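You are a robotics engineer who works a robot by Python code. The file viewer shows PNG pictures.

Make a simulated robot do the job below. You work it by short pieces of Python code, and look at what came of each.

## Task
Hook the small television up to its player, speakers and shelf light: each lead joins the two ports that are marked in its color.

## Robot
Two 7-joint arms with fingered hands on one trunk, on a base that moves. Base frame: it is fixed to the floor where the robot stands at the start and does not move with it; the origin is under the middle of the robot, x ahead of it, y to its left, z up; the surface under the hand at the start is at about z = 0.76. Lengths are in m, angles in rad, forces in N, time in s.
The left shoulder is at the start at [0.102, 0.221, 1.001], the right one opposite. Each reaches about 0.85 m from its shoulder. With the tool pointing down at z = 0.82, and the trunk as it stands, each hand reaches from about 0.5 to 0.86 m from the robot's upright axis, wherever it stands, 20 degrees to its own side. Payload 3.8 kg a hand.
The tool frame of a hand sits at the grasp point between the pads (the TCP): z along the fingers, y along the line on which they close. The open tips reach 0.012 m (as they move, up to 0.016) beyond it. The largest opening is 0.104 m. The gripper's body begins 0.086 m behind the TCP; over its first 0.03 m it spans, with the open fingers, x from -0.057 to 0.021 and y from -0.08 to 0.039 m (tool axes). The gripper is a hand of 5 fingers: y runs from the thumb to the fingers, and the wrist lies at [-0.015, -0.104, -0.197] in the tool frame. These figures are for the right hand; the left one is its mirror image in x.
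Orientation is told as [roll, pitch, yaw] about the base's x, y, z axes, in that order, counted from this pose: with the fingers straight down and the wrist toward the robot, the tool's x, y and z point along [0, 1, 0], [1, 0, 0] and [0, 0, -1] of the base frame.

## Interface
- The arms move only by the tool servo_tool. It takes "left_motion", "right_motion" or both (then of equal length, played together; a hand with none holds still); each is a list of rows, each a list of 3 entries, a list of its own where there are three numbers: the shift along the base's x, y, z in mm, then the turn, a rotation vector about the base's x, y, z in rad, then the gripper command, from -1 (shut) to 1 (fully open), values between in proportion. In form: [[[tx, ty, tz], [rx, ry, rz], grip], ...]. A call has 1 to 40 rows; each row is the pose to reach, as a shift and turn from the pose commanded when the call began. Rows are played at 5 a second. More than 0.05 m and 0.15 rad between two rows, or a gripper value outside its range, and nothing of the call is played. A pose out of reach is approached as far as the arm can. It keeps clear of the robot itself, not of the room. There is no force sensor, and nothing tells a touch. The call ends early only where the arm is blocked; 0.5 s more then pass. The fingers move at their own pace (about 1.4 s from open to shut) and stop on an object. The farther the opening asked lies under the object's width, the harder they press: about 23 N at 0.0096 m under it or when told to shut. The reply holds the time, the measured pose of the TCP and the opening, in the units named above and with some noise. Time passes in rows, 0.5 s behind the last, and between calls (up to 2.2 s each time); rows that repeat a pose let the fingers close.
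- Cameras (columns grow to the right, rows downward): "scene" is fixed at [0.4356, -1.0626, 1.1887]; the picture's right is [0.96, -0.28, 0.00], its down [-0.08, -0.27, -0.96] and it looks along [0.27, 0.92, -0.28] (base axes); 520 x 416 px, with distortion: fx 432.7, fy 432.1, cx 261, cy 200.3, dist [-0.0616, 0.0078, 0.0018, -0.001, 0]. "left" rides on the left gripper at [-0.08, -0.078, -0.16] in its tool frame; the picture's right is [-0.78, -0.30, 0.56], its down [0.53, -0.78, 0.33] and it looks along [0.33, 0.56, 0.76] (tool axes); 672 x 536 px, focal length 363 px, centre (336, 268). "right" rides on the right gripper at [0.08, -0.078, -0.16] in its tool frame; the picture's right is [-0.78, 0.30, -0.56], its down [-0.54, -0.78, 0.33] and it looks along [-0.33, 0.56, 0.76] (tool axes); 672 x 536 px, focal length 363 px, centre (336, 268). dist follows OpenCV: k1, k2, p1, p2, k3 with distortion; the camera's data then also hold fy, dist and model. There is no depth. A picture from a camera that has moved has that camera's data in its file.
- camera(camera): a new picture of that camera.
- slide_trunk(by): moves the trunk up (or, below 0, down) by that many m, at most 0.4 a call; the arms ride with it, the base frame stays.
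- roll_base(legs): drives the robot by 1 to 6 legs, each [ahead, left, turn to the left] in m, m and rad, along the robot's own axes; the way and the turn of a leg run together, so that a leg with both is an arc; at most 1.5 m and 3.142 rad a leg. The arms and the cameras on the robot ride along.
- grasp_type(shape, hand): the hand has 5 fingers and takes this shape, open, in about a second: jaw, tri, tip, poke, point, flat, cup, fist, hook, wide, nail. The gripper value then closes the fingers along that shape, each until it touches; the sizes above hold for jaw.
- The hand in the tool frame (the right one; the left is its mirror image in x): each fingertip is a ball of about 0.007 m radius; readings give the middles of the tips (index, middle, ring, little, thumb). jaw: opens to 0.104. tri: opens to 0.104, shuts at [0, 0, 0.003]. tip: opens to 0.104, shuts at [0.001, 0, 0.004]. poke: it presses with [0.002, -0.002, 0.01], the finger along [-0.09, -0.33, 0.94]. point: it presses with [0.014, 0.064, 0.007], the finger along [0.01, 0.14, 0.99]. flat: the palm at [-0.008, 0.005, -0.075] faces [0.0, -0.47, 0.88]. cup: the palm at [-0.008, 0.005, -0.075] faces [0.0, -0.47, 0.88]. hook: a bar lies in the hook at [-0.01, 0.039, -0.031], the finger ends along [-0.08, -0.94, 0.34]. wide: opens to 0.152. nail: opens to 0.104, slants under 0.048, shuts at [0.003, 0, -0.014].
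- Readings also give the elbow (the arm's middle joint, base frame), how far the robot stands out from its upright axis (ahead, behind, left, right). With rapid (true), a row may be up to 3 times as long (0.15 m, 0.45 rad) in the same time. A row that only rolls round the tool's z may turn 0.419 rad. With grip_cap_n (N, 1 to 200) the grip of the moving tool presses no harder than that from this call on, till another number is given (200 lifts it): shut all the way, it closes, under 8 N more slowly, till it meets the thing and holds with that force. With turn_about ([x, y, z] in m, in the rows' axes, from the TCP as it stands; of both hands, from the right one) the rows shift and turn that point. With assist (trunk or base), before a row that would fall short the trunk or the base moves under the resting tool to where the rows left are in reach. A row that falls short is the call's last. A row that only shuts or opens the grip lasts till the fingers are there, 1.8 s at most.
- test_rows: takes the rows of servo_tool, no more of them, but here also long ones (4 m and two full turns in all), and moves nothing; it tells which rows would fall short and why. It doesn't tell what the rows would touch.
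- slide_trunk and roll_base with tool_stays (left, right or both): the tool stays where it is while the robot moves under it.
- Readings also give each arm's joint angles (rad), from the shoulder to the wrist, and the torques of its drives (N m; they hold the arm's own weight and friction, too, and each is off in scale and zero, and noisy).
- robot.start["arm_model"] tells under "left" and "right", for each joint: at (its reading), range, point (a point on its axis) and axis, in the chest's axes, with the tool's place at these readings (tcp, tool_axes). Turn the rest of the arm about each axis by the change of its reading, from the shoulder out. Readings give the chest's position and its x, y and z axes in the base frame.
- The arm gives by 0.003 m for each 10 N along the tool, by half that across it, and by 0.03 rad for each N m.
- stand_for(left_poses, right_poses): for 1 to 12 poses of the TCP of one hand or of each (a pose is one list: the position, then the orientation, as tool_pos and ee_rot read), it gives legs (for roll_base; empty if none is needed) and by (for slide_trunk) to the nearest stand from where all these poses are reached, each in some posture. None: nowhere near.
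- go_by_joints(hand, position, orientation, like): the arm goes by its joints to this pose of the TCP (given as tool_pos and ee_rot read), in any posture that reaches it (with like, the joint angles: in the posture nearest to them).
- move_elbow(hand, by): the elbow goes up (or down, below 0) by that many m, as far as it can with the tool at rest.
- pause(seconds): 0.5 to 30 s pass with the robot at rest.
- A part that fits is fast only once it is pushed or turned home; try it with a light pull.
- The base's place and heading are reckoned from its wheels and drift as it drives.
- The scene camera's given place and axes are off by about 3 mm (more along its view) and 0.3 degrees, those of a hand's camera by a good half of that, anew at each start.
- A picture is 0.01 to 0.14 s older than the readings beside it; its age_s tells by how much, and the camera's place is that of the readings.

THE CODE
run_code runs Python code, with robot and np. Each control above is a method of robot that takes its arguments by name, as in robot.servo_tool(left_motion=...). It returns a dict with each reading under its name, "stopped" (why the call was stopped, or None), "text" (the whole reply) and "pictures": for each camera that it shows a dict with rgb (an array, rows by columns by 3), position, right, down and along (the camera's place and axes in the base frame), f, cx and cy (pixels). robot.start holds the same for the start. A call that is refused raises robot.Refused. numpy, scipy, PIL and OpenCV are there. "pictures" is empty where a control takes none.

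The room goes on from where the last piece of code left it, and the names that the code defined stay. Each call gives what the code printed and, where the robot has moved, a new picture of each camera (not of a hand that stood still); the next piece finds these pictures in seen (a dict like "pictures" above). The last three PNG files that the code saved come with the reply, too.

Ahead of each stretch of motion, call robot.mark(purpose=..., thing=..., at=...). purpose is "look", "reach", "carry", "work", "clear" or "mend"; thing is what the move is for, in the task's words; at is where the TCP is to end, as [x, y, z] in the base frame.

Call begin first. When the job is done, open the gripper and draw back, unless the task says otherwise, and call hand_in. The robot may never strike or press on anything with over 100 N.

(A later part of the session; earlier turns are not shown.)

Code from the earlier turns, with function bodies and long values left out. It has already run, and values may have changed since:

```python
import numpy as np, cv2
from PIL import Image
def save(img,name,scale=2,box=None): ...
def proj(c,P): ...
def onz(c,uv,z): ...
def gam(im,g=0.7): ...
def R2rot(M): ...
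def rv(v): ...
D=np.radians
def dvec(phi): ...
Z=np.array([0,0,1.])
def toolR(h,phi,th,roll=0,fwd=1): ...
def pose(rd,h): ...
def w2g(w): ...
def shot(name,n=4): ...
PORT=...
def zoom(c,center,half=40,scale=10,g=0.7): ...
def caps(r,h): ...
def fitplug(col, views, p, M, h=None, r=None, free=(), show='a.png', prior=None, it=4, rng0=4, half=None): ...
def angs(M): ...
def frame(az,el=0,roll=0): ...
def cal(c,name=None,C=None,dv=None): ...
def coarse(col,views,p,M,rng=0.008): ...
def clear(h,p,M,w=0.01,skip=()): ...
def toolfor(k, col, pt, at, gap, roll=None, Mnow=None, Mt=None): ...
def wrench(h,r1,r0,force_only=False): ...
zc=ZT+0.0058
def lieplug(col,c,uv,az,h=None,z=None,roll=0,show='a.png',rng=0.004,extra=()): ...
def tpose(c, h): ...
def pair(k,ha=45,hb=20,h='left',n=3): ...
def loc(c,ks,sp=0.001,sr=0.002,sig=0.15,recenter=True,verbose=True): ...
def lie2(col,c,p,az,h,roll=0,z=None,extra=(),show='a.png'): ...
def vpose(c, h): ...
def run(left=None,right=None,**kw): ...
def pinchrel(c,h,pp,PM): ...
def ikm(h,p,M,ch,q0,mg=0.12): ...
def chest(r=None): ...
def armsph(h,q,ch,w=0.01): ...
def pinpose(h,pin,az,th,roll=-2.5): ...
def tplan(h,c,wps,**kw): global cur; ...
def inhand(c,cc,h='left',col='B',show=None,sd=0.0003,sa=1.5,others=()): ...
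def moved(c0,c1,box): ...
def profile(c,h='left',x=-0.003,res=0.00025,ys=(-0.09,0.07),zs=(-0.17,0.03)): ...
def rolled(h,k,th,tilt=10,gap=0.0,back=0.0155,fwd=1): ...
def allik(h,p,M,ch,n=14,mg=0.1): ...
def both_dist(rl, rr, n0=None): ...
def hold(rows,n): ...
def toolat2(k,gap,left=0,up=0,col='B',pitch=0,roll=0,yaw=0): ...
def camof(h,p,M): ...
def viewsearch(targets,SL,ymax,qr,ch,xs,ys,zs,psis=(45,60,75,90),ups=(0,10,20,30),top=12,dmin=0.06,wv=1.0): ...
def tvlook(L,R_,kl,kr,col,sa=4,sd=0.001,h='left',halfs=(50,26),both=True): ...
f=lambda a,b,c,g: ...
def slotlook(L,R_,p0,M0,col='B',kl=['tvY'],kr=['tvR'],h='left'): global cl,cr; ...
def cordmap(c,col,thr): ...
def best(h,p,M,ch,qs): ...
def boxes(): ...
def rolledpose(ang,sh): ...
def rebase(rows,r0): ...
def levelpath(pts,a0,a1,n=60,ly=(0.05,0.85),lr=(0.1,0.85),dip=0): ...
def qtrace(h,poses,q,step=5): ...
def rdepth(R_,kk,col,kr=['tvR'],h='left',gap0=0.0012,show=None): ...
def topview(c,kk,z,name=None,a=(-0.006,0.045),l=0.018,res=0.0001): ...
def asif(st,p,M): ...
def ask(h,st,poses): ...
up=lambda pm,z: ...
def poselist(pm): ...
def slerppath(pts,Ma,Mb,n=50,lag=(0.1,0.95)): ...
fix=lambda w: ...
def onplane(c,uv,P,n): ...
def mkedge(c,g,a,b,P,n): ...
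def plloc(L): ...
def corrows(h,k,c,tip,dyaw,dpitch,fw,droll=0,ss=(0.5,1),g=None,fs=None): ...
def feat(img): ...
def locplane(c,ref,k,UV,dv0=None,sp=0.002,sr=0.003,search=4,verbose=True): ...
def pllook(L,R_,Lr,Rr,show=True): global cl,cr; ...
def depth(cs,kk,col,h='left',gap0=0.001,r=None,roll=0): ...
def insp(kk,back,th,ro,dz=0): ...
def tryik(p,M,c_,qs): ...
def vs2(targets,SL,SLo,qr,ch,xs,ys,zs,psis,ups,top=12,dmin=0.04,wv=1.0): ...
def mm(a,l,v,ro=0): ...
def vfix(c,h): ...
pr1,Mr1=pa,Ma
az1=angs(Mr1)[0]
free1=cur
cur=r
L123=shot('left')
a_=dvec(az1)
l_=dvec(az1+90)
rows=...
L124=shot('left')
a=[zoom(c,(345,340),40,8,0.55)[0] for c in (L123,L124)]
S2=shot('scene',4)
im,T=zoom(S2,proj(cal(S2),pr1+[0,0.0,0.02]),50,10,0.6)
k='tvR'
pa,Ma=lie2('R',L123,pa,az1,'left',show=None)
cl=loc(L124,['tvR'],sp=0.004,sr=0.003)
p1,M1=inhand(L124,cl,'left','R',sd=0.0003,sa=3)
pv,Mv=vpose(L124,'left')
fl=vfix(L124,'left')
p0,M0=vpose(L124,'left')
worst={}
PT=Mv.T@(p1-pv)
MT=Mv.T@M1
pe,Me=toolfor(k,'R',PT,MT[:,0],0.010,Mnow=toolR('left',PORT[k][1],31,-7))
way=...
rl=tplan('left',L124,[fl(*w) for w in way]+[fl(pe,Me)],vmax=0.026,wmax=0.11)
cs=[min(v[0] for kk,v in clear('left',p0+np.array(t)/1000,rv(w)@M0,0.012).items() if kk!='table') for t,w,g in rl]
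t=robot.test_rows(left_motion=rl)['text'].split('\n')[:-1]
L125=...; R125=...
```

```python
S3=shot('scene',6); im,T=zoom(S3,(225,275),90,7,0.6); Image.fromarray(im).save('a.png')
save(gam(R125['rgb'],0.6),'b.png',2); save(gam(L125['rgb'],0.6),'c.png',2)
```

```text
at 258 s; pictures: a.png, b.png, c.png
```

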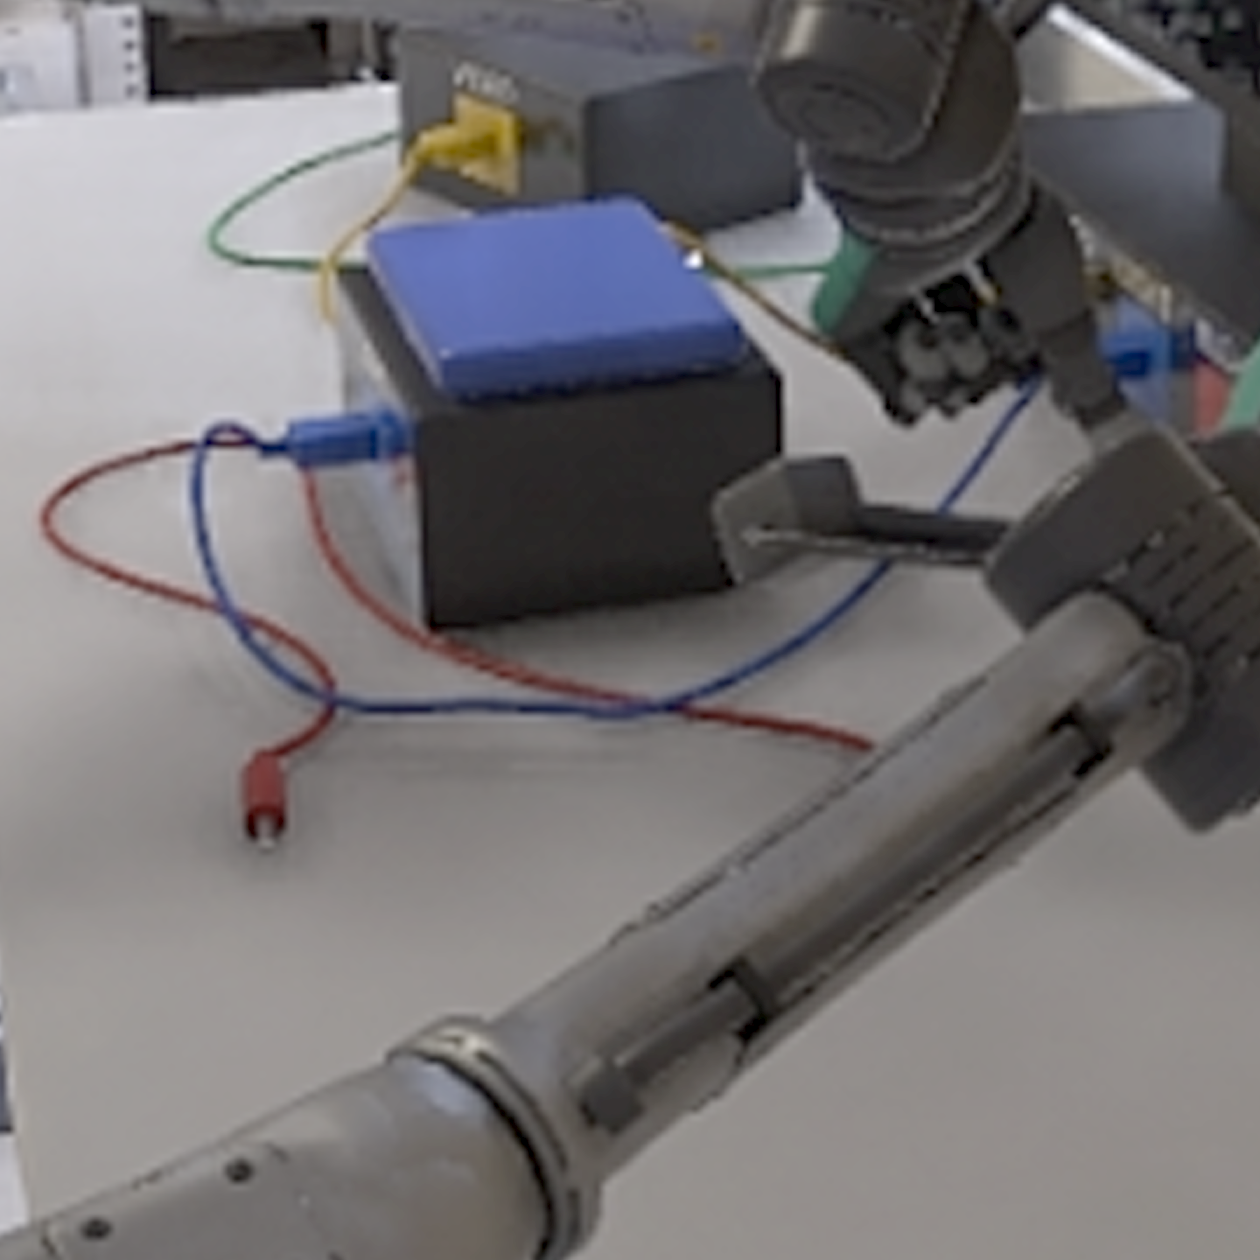

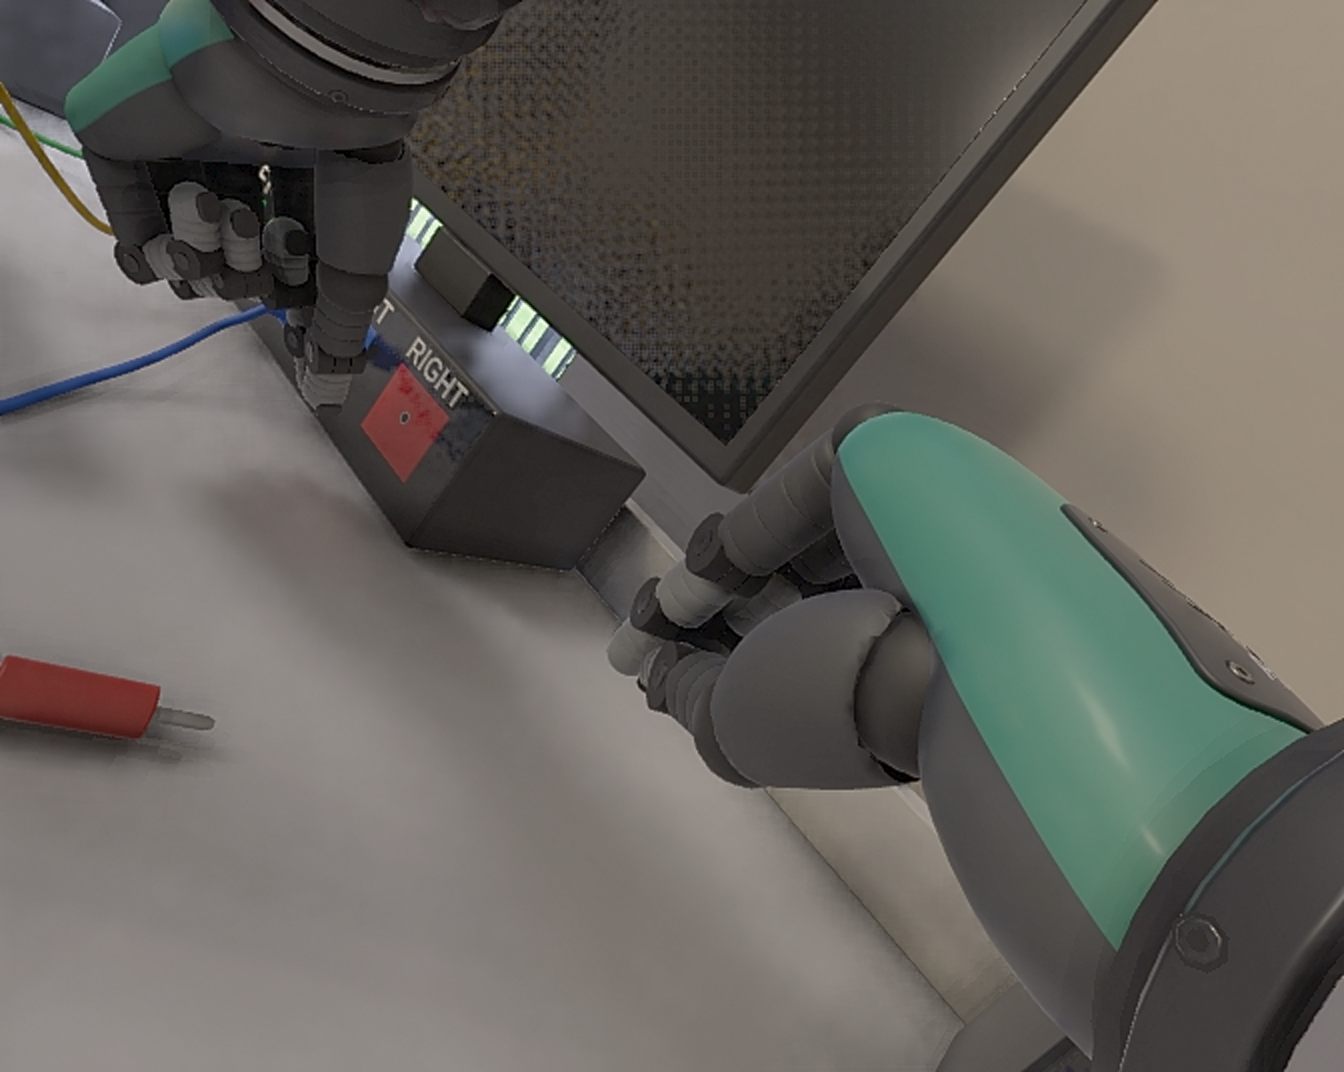

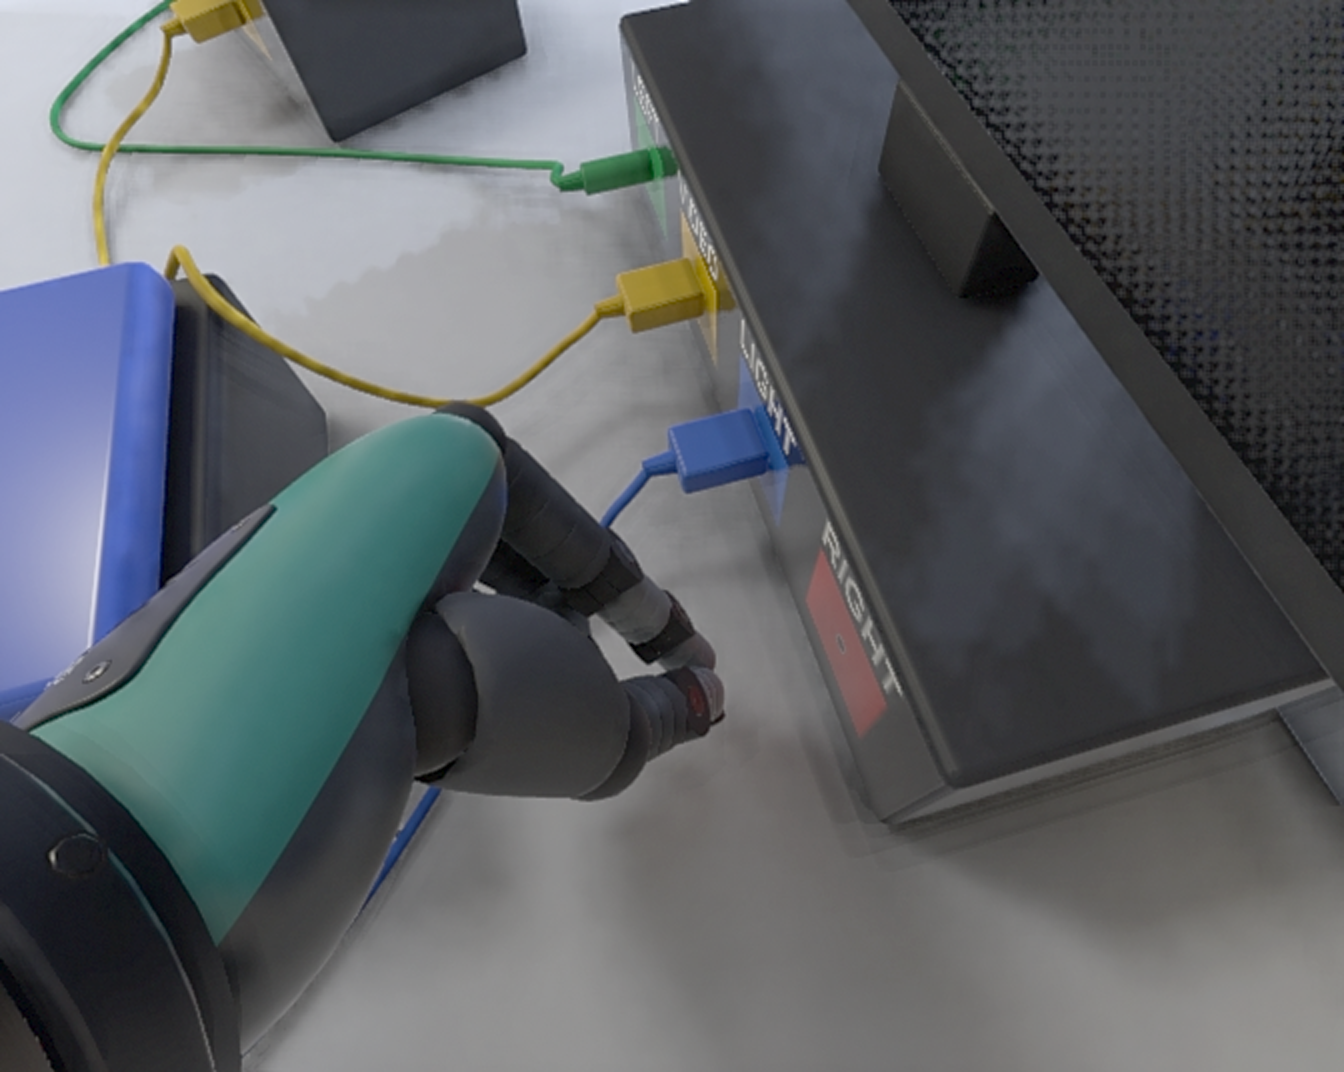

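```python
cr=loc(R125,['tvR'],sp=0.004,sr=0.003); cl=loc(L125,['tvR'],sp=0.004,sr=0.003)
print('vis-odo R',((vpose(R125,'right')[0]-tpose(R125,'right')[0])*1000).round(1),'L',((vpose(L125,'left')[0]-tpose(L125,'left')[0])*1000).round(1))
A_=onz(cr,(5,341),zc); B_=onz(cr,(106,361),zc); az_=np.degrees(np.arctan2(*(B_-A_)[[1,0]])); print(A_,B_,az_)
pr1,Mr1=lieplug('R',R125,(38,348),az_,None,show='a.png',rng=0.003); az1=angs(Mr1)[0]
ch=chest(); qr=np.array(cur['right_joint angles']); ql=np.array(cur['left_joint angles'])
for th,ro in((31,3),(31,0),(34,3)):
    pk1,Mk1=pinpose('left',pr1-dvec(az1)*0.015+Z*0.0018,az1,th,ro); q,e=ikm('left',pk1+[0.005,0.007,0],Mk1,ch,ql,0.05)
    SA,SB=armsph('left',q,ch,0.022)[0],armsph('right',qr,ch,0.01)[0]; Dm=np.linalg.norm(SA[:,None,:3]-SB[None,:,:3],axis=2)-SA[:,None,3]-SB[None,:,3]
    print(th,ro,e,q.round(2),round(Dm.min(),3),np.unravel_index(Dm.argmin(),Dm.shape),{a:(round(float(b[0]),3),b[1]) for a,b in clear('left',pk1,Mk1,0.022).items() if b[0]<0.04})
```

```text
right dv [-0.4  3.  -8.8  1.1 -0.1 -0.5] res [-0.12  0.07 -0.09  0.04 -0.   -0.03 -0.03  0.  ] e [np.float64(0.02)]
left dv [  4.3  -2.3 -14.8  13.   42.8 -40.4] res [-0.73  0.6  -1.18  0.73 -0.2  -0.33 -1.67 -0.16] e [np.float64(0.32)]
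vis-odo R [-7.2 -6.2 -0.7] L [-6.1 -6.  13.7]
[ 0.6617 -0.3294  0.7675] [ 0.6975 -0.3427  0.7675] -20.33581134318514
plug [ 0.6846 -0.3385  0.7675] az -19.2 el -0.1 roll 0.6 n [224] med res 0.15 px sd mm [0.06 0.1  0.06] deg [18.   0.2  0.3] {}
31 3 4.5087739707638364e-07 [ 1.85  0.46 -1.71  1.62 -2.45  1.65 -0.53] 0.02 (np.int64(22), np.int64(23)) {'table': (-0.001, 0)}
31 0 4.644144239242988e-07 [ 1.85  0.48 -1.7   1.62 -2.42  1.62 -0.53] 0.024 (np.int64(22), np.int64(23)) {'table': (0.0, 0)}
34 3 5.114890197441108e-07 [ 1.87  0.48 -1.76  1.65 -2.47  1.62 -0.46] 0.025 (np.int64(23), np.int64(23)) {'table': (-0.001, 0)}
at 258 s; pictures: a.png
```

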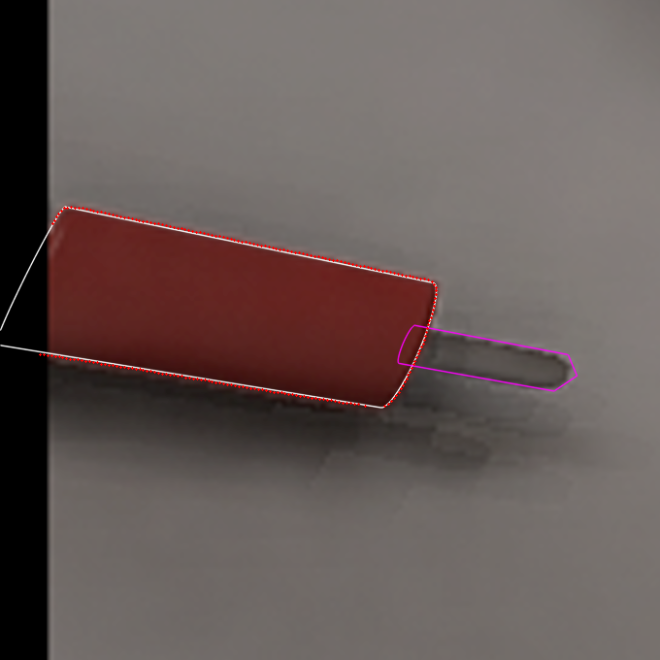

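```python
L125['dv']=np.array(L124['dv'])*0
OFF=np.array([-0.006,-0.0068,-0.0004])   # world minus odometry at this stand
pk1,Mk1=pinpose('left',pr1-dvec(az1)*0.015+Z*0.0018,az1,33,2.5)
w1=pinpose('left',[0.742,-0.268,0.806],-4,32,-4)
rl=tplan('left',L125,[(w1[0]-OFF,w1[1],w2g(0.02)),(pk1+Z*0.022-OFF,Mk1,w2g(0.025))],vmax=0.03,wmax=0.11)
p0,M0=tpose(L125,'left')
cs=[min(v[0] for kk,v in clear('left',p0+OFF+np.array(t)/1000,rv(w)@M0,0.025).items() if kk!='table') for t,w,g in rl]; print(np.round(cs,3))
both_dist(rl,[[[0,0,0],[0,0,0],-1]]*len(rl)); t=robot.test_rows(left_motion=rl)['text'].split('\n')[:-1]; print(t)
if min(cs)>0.013 and 'every row' in t[0]:
    robot.mark(purpose='mend',thing='red lead plug that slipped from the pinch',at=[float(a) for a in pk1])
    r=run(left=rl); print(cur['left_width'],cur['left_fingertips'])
    L126=shot('left'); R126=shot('right')
    Image.fromarray(np.hstack([gam(L126['rgb'],0.6),gam(R126['rgb'],0.6)])).save('b.png')
```

```text
[0.015 0.014 0.024 0.038 0.051 0.063 0.071 0.074]
arm distance [0.08 0.08 0.06 0.04 0.03 0.02 0.03 0.03]
end q [ 1.83  0.49 -1.63  1.66 -2.49  1.69 -0.56] [ 1.53  0.33 -1.16  1.04  1.81 -0.38 -0.71]
['every row is in reach']
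t 260.4 stopped None
left [ 0.6759 -0.3265  0.7978] [-0.582 -0.045  1.243] w 0.0245 q [ 1.83  0.49 -1.63  1.66 -2.5   1.69 -0.56] tau [15.05 -0.69  7.8  -0.18 -0.83  0.32  0.  ]
["left joints allow a turn about the tool's z of: [1.047, -4.712]"]
 meas-cmd [ 0.1  2.2  1.5  1.1 -1.9  3.3]
0.0245 [[0.0003, 0.0194, 0.0033], [0.0079, -0.0041, -0.0475], [0.0245, -0.0072, -0.0551], [0.0362, -0.007, -0.0625], [-0.0001, -0.0202, 0.0034]]
at 260 s; pictures: scene, left, b.png
```

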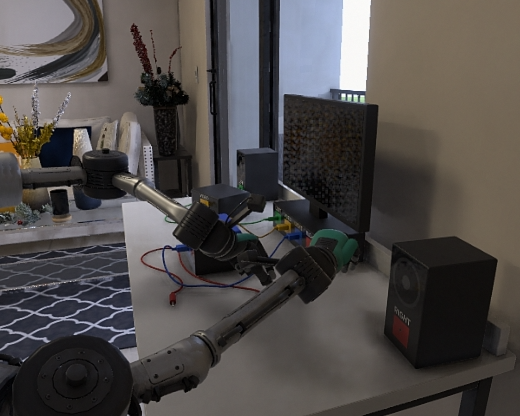

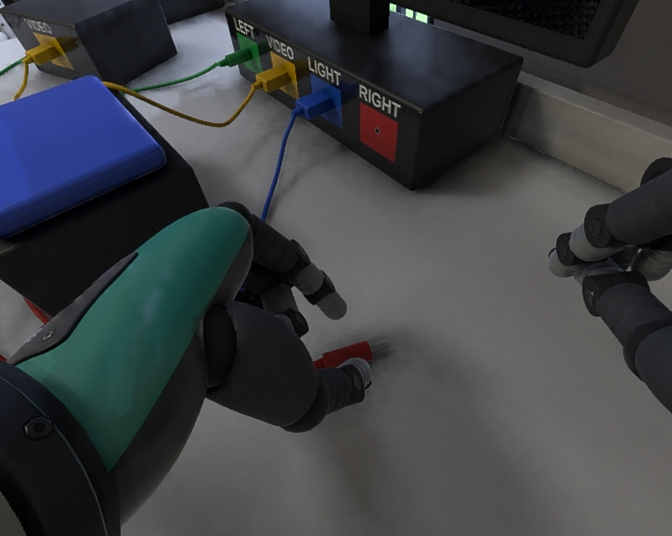

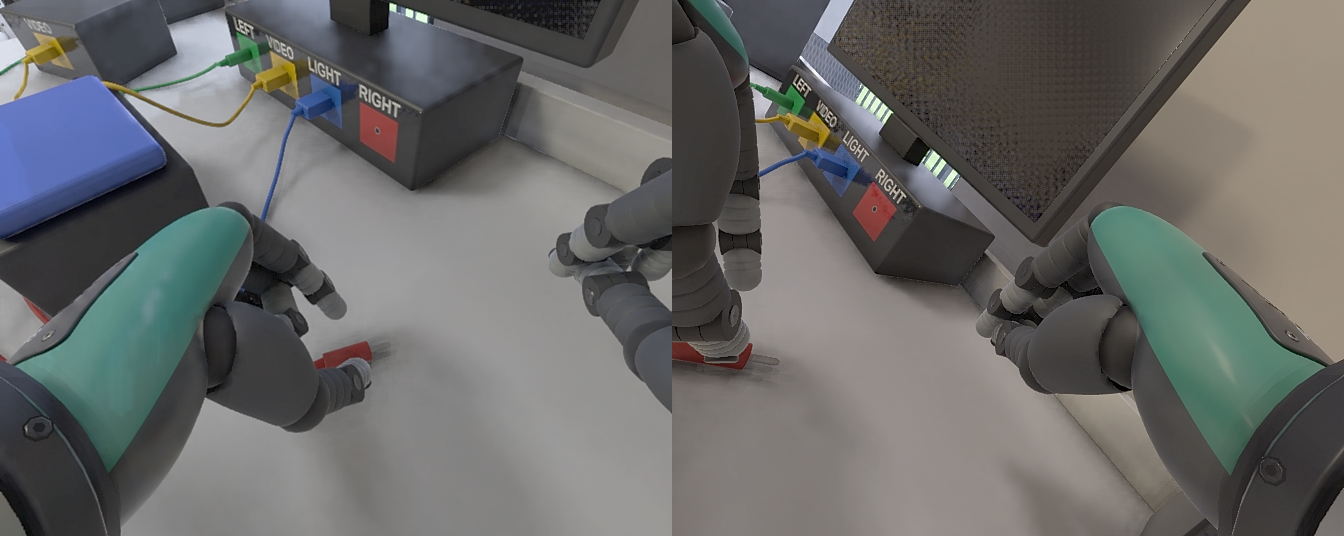

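```python
cl=loc(L126,['tvR'],sp=0.005,sr=0.003); cr=loc(R126,['tvR'],sp=0.005,sr=0.003)
print('vis-odo R',((vpose(R126,'right')[0]-tpose(R126,'right')[0])*1000).round(1),'L',((vpose(L126,'left')[0]-tpose(L126,'left')[0])*1000).round(1))
pa,Ma=lie2('R',L126,pr1,az1,'left',show='a.png'); pinchrel(L126,'left',pa,Ma); print(vpose(L126,'left')[0])
cr0=loc(R125,['tvR'],sp=0.005,sr=0.003,verbose=False)
pf,Mf=fitplug('R',[cl,cr0],pa,Ma,None,None,show=None,prior=lambda p,M:np.r_[[M[2,0]/0.02]*60],rng0=3); pinchrel(L126,'left',pf,Mf)
```

```text
left dv [-0.8  6.7 -4.6  0.4  0.1  0.2] res [-0.02  0.   -0.03  0.01 -0.   -0.03  0.01 -0.04] e [np.float64(0.02)]
right dv [-0.4  3.2 -8.9  0.6 -0.  -0.4] res [-0.1   0.05 -0.05  0.02  0.02 -0.03 -0.02 -0.  ] e [np.float64(0.03)]
vis-odo R [-7.2 -6.2 -0.7] L [-5.5 -6.1 -0.4]
plug [ 0.6853 -0.3367  0.7675] az -19.2 el 0.0 roll 0.0 n [0] med res 0.00 px sd mm [15.   15.    0.06] deg [ 0.9  0.2 25.8] {}
pinch in the plug frame [-14.5  -0.1  25.9] tips [[-14.9, 19.3, 26.8], [-14.3, -20.3, 25.2]]
[ 0.6698 -0.3315  0.7963]
plug [ 0.6858 -0.3366  0.7656] az -19.2 el -0.1 roll 0.0 n [97, 138] med res 0.04 px sd mm [0.05 0.08 0.09] deg [0.9 0.2 0.2] {}
pinch in the plug frame [-14.9  -0.3  27.8] tips [[-15.4, 19.1, 28.6], [-14.7, -20.4, 27.0]]
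at 260 s; pictures: a.png
```

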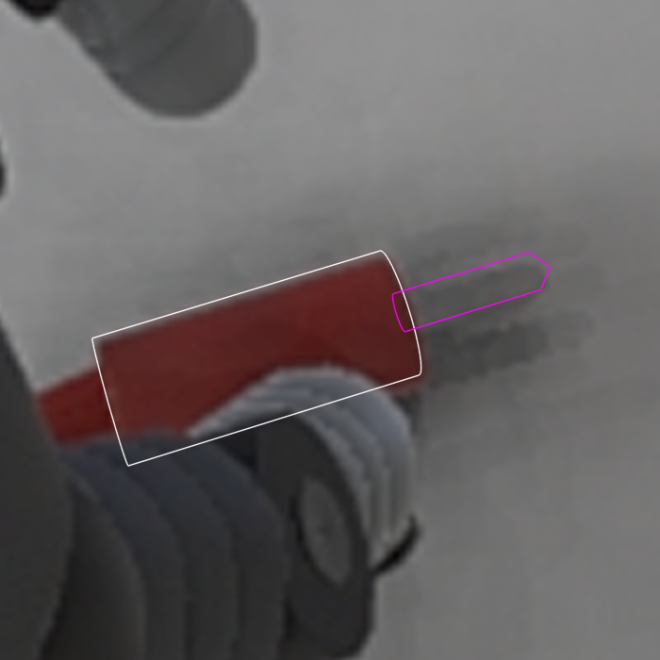

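```python
pr1,Mr1=pf,Mf; az1=angs(Mr1)[0]
t=Mr1@np.array([-0.2,0.0,0]); free1=cur
rows=[[[float(t[0]*s_),float(t[1]*s_),-z],[0,0,0],g] for s_,z,g in((0.5,8,w2g(0.024)),(1,16.5,w2g(0.022)),(1,22.5,w2g(0.020)),(1,25.3,w2g(0.020)))]
r=run(left=rows); print(cur['left_fingertips'],wrench('left',cur,free1,True).round(1))
L127=shot('left'); R127=shot('right')
cl=loc(L127,['tvR'],sp=0.005,sr=0.003); cr=loc(R127,['tvR'],sp=0.005,sr=0.003)
pf,Mf=fitplug('R',[cl,cr0],pr1,Mr1,None,None,show='a.png',prior=lambda p,M:np.r_[[M[2,0]/0.02]*60],rng0=3); pinchrel(L127,'left',pf,Mf); print(vpose(L127,'left')[0])
Image.fromarray(np.hstack([zoom(L127,(345,340),40,10,0.55)[0],zoom(R127,(80,335),80,5,0.55)[0]])).save('b.png')
```

```text
t 261.6 stopped None
left [ 0.6745 -0.3274  0.7725] [-0.582 -0.041  1.242] w 0.019 q [ 1.79  0.48 -1.66  1.64 -2.53  1.66 -0.52] tau [13.41  0.49  6.98 -0.11 -0.43  0.37 -0.14]
["left joints allow a turn about the tool's z of: [0.873, -4.712]"]
 meas-cmd [-1.1  1.2  1.5 -2.7 -0.6  2.3]
[[-0.001, 0.0125, 0.0033], [0.0087, -0.0038, -0.05], [0.025, -0.0066, -0.0582], [0.0361, -0.0085, -0.064], [-0.0012, -0.0131, 0.0019]] [ 0.2 -0.5  2.5]
left dv [-1.   7.3 -5.5  0.1  0.4  0.9] res [-0.   -0.01 -0.01 -0.03  0.02 -0.05  0.03 -0.04] e [np.float64(0.02)]
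right dv [-0.3  3.1 -8.8  0.8 -0.1 -0.5] res [-0.09  0.05 -0.06  0.02 -0.   -0.02 -0.03  0.02] e [np.float64(0.02)]
plug [ 0.6836 -0.34    0.7689] az -20.0 el 0.2 roll 0.3 n [133, 224] med res 0.13 px sd mm [0.07 0.11 0.11] deg [1.1 0.2 0.3] {}
pinch in the plug frame [-14.3   2.4   0.1] tips [[-13.8, 14.9, 1.2], [-13.8, -10.8, 1.6]]
[ 0.6692 -0.3323  0.7719]
at 262 s; pictures: scene, left, a.png, b.png
```

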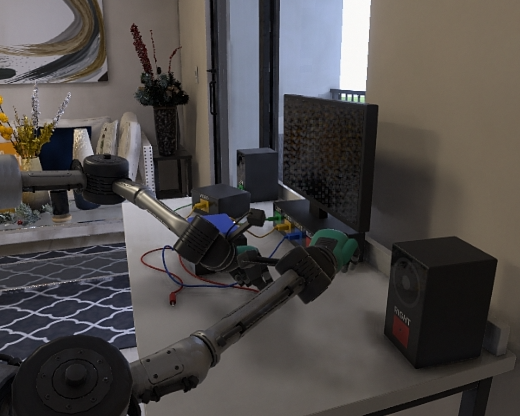

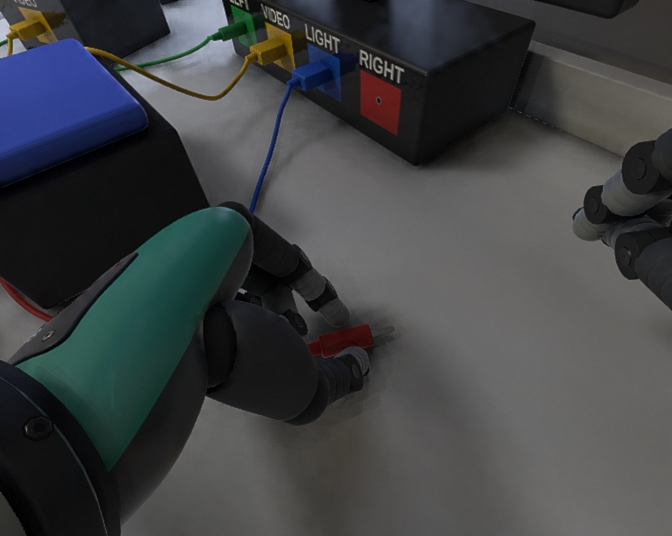

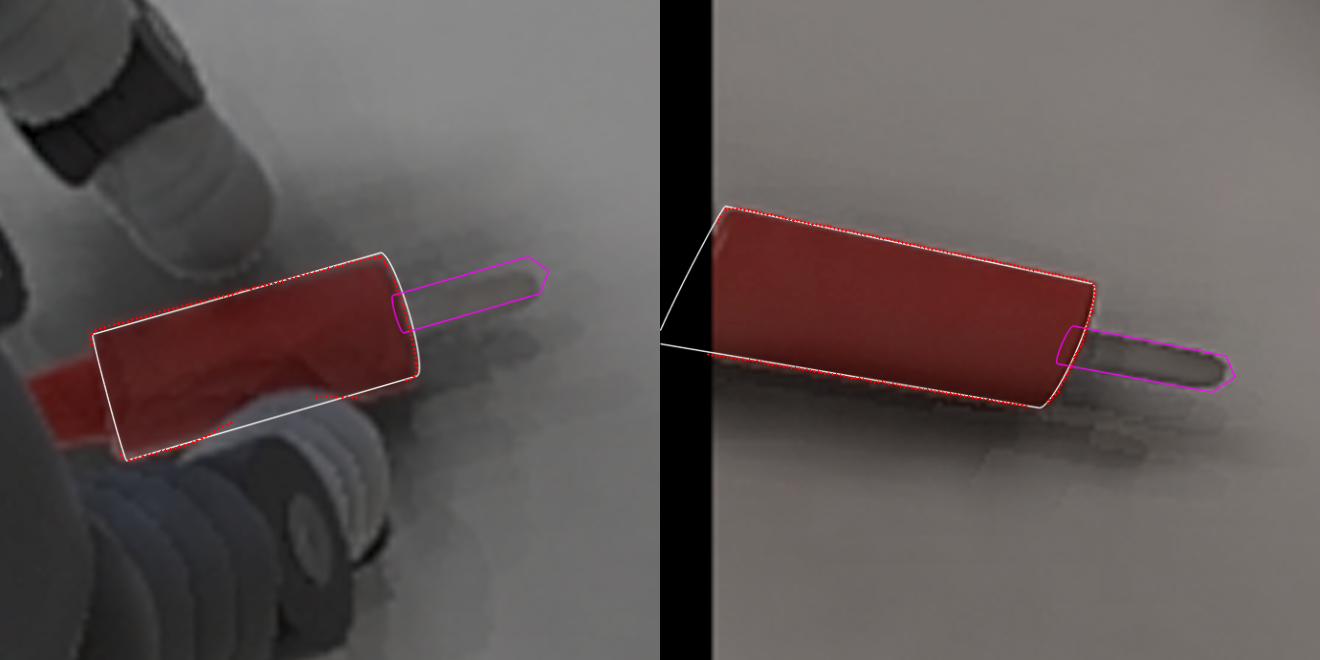

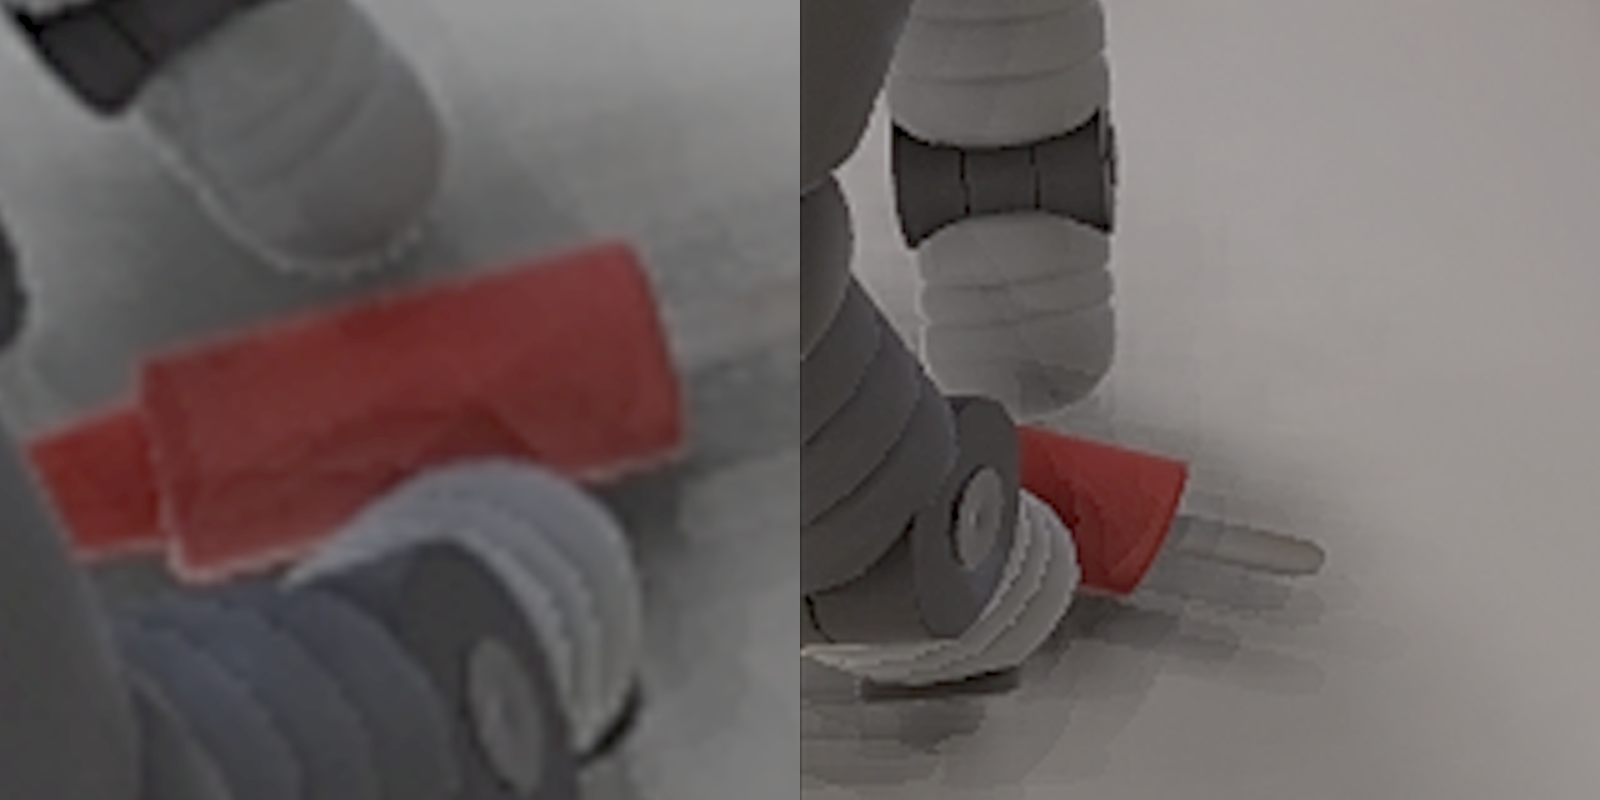

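```python
t=[float(a) for a in Mr1@np.array([-0.5,-1.0,0.2])]
r=run(left=[[t,[0,0,0],w2g(0.0165)],[t,[0,0,0],-1],[t,[0,0,0],-1],[t,[0,0,0],-1]],grip_cap_n=8); print(cur['left_width'],cur['left_fingertips'],wrench('left',cur,free1,True).round(1))
L128=shot('left'); R128=shot('right')
Image.fromarray(np.hstack([zoom(L128,(345,340),40,10,0.55)[0],zoom(R128,(80,335),80,5,0.55)[0]])).save('b.png')
```

```text
t 263.3 stopped None
left [ 0.6744 -0.3275  0.7724] [-0.582 -0.043  1.243] w 0.0132 q [ 1.79  0.48 -1.66  1.64 -2.53  1.66 -0.52] tau [13.89 -0.54  6.92  0.21 -0.65  0.13 -0.09]
["left joints allow a turn about the tool's z of: [0.873, -4.712]"]
 meas-cmd [-0.4  1.9  1.2 -0.8 -1.2  3.3]
0.0132 [[-0.0014, 0.009, 0.0027], [0.0085, -0.003, -0.0586], [0.0249, -0.0063, -0.0645], [0.0363, -0.0056, -0.0699], [-0.0014, -0.0124, 0.002]] [-0.7  0.5  2. ]
at 263 s; pictures: scene, left, b.png
```

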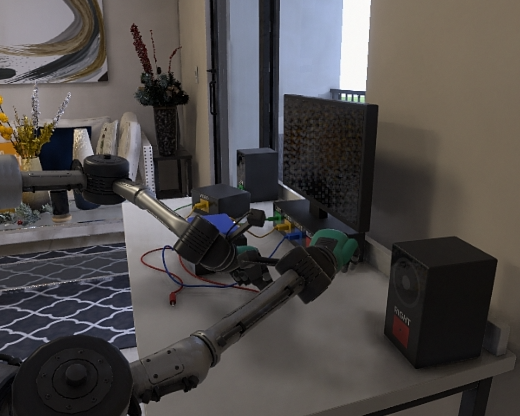

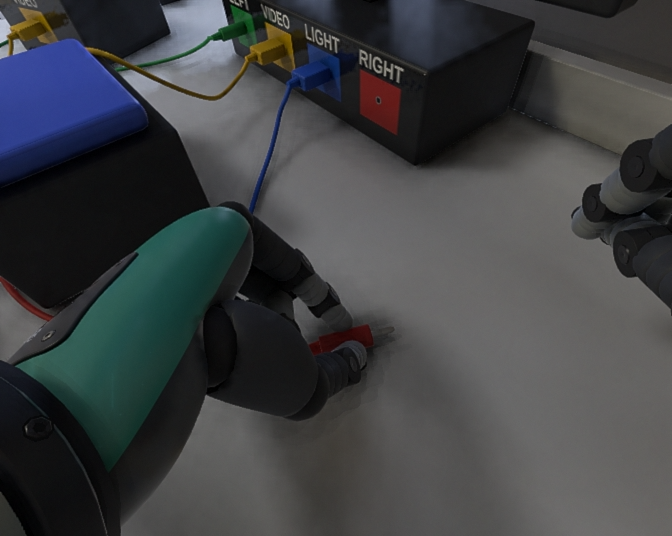

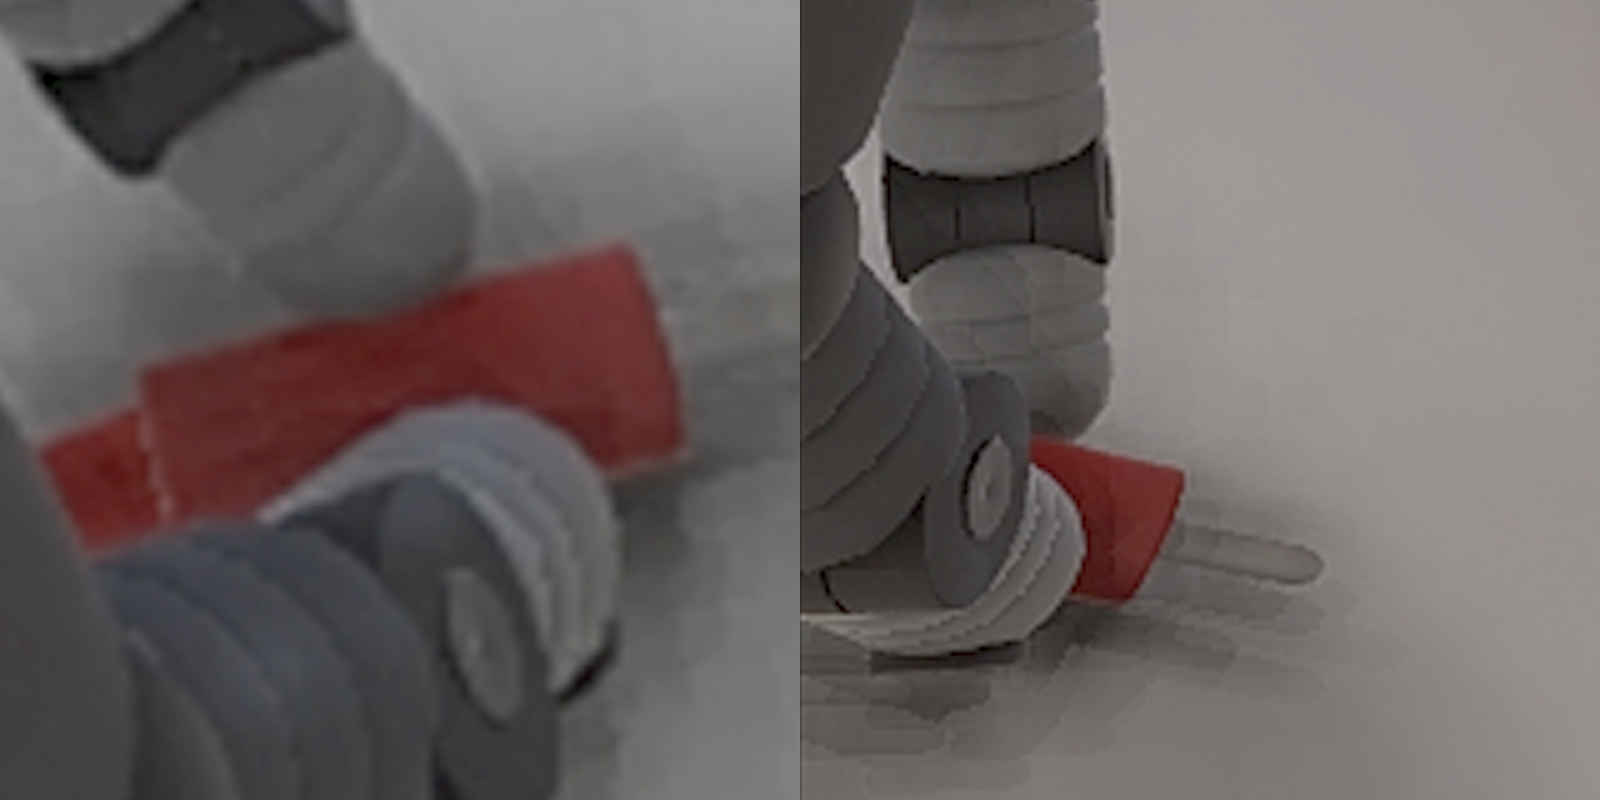

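```python
cl=loc(L128,['tvR'],sp=0.005,sr=0.003); cr=loc(R128,['tvR'],sp=0.005,sr=0.003)
def capsoff(off):
    global caps
    if '_caps' not in globals(): globals()['_caps']=caps
pa,Ma=fitplug('R',[cl],pr1,frame(-23,0),None,None,show='a.png',prior=lambda p,M:np.r_[[(p[2]-zc)/0.0003]*60,[M[2,0]/0.02]*60],rng0=4); pinchrel(L128,'left',pa,Ma)
pv,Mv=vpose(L128,'left'); PT=Mv.T@(pa-pv); MT=Mv.T@Ma; print(PT*1000,MT[:,0])
```

```text
left dv [ 0.2  8.  -5.4  0.7  0.2 -0.1] res [-0.02 -0.   -0.02  0.01 -0.01 -0.01 -0.02 -0.02] e [np.float64(0.01)]
right dv [-0.3  3.1 -9.   0.8 -0.1 -0.4] res [-0.09  0.05 -0.06  0.03  0.01 -0.03 -0.03  0.01] e [np.float64(0.03)]
plug [ 0.6856 -0.3323  0.7675] az -8.8 el 0.0 roll 0.0 n [55] med res 0.00 px sd mm [0.17 0.41 0.06] deg [0.9 0.2 1.2] {}
pinch in the plug frame [-14.3  -3.2   0.9] tips [[-12.0, 5.4, 2.8], [-16.1, -15.6, 2.4]]
[-10.6488   5.6095  11.9253] [-0.8188  0.1737  0.5472]
at 263 s; pictures: a.png
```

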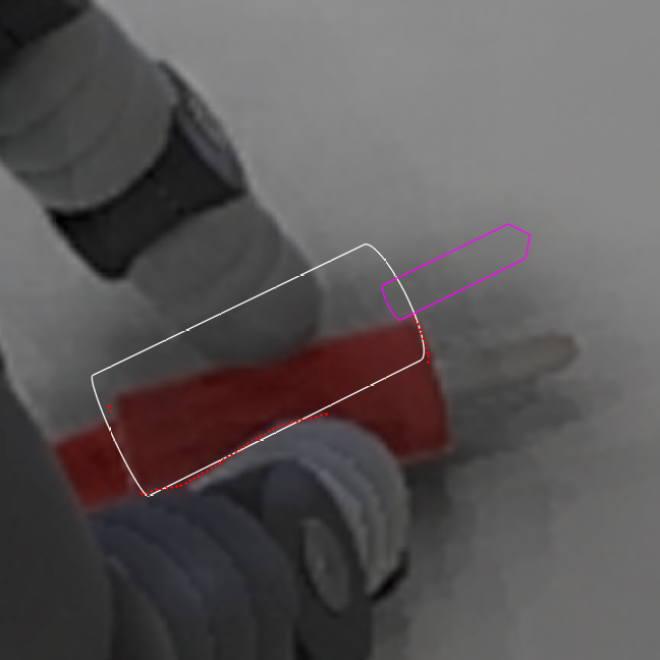

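```python
_caps=caps; CAPOFF=np.zeros(3)
def caps(r,h): return [(a+CAPOFF,b+CAPOFF,rad) for a,b,rad in _caps(r,h)]
CAPOFF=vpose(L128,'left')[0]-pose(cur,'left')[0]; print(CAPOFF)
pv,Mv=vpose(L128,'left'); p_=pv+Mv@np.array([-0.0117,-0.0028,0.0125]); p_=coarse('R',[cl],p_,frame(-23,0),0.002)
pa,Ma=fitplug('R',[cl],p_,frame(-23,0),'left',cur,show='a.png',prior=lambda p,M:np.r_[[(p[2]-zc)/0.0003]*60,[M[2,0]/0.02]*60],rng0=4); pinchrel(L128,'left',pa,Ma)
pf,Mf=fitplug('R',[cl,cr],pa,Ma,'left',cur,show='b.png',prior=lambda p,M:np.r_[[M[2,0]/0.02]*60],rng0=4); pinchrel(L128,'left',pf,Mf)
PT=Mv.T@(pa-pv); MT=Mv.T@Ma; print(PT*1000,MT[:,0])
```

```text
[-0.0053 -0.0053 -0.001 ]
plug [ 0.6829 -0.3406  0.7675] az -21.6 el 0.0 roll -0.0 n [91] med res 0.00 px sd mm [0.06 0.08 0.06] deg [0.9 0.2 0.4] {}
pinch in the plug frame [-13.8   2.4   0.9] tips [[-13.5, 11.4, 2.8], [-12.9, -10.0, 2.4]]
plug [ 0.6838 -0.3397  0.7653] az -21.7 el 0.0 roll -0.0 n [56, 69] med res 0.04 px sd mm [0.09 0.13 0.15] deg [0.9 0.2 0.4] {}
pinch in the plug frame [-14.3   1.2   3.1] tips [[-14.1, 10.2, 5.0], [-13.4, -11.2, 4.6]]
[-10.9952  -3.1168  11.6803] [-0.8359 -0.0492  0.5467]
at 263 s; pictures: a.png, b.png
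```

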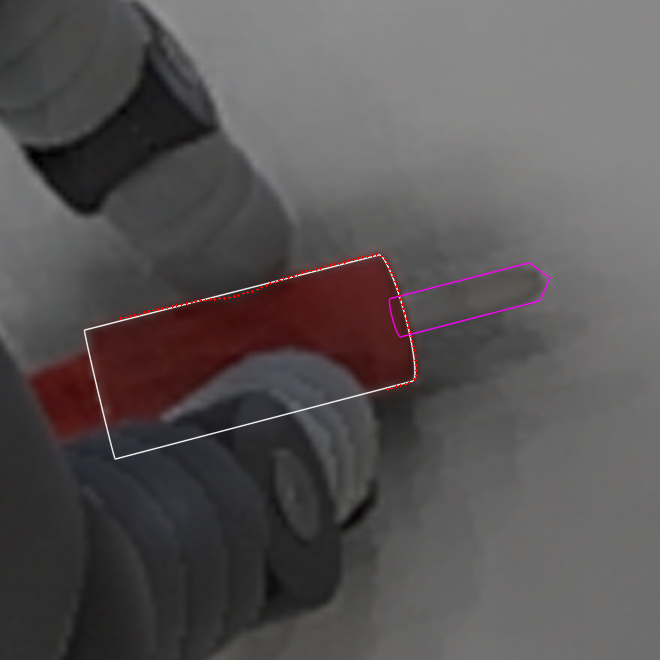

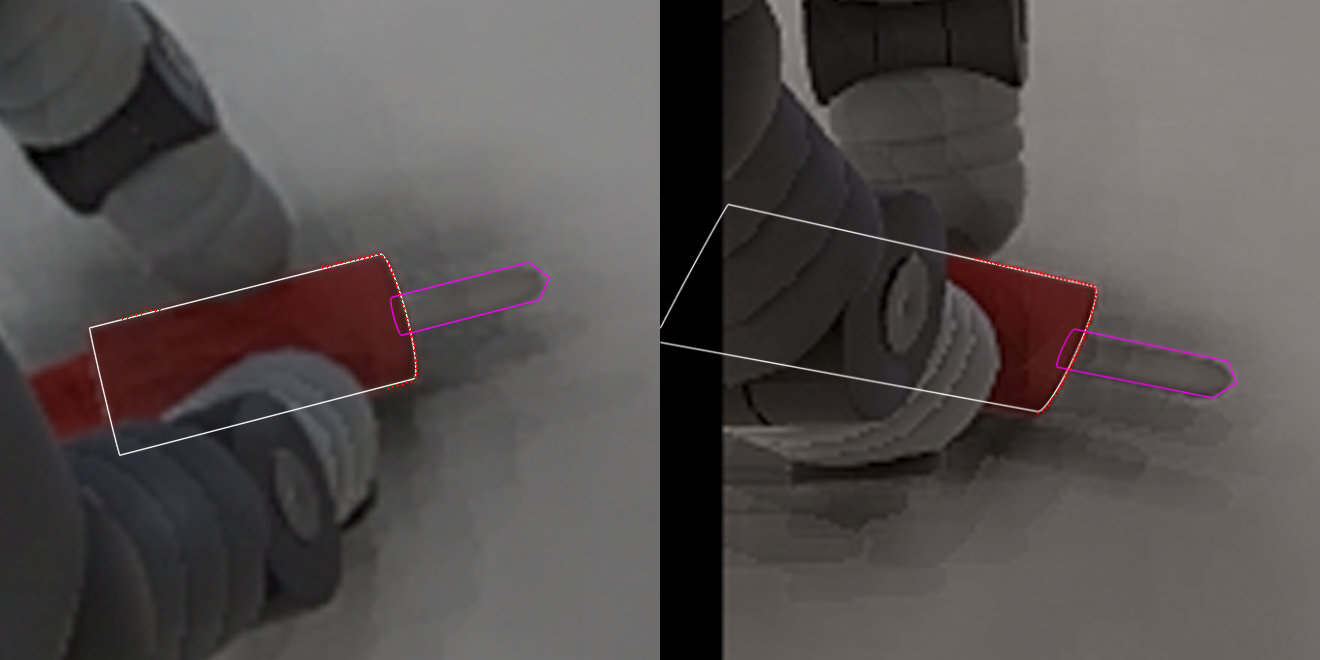

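```python
PT=Mv.T@((pa+pf)/2-pv); az1=angs(Ma)[0]; a_=dvec(az1); l_=dvec(az1+90)
robot.mark(purpose='carry',thing='red lead plug to the TV',at=[0.766,-0.2,0.803])
rows=[[[float(x) for x in a_*f+l_*l+Z*z],[0,0,D(w)],-1] for f,l,z,w in((0,0,3,0),(2,1,8,0),(7,4,14,1.5),(13,10,19,3.5),(18,16,22,5))]
r=run(left=rows); print(cur['left_width'],cur['left_fingertips'],wrench('left',cur,free1,True).round(1))
L129=shot('left'); R129=shot('right')
Image.fromarray(np.hstack([zoom(L128,(345,340),40,8,0.55)[0],zoom(L129,(345,340),40,8,0.55)[0],zoom(R129,proj(cr,pose(cur,'left')[0]+CAPOFF),80,4,0.55)[0]])).save('b.png')
```

```text
t 265.0 stopped None
left [ 0.6962 -0.3197  0.795 ] [-0.586 -0.045  1.325] w 0.0 q [ 1.82  0.43 -1.63  1.52 -2.49  1.7  -0.54] tau [16.22 -0.41  7.39  0.37 -0.96  0.32  0.04]
["left joints allow a turn about the tool's z of: [1.047, -4.538]"]
 meas-cmd [-1.3  1.5  1.8  0.3 -5.7 -2.1]
0.0 [[-0.0022, 0.0055, 0.0037], [0.0091, -0.0041, -0.0469], [0.0251, -0.007, -0.0564], [0.0361, -0.009, -0.062], [0.0004, -0.0071, 0.0022]] [ 0.2  0.1 -0.8]
at 265 s; pictures: scene, left, b.png
```

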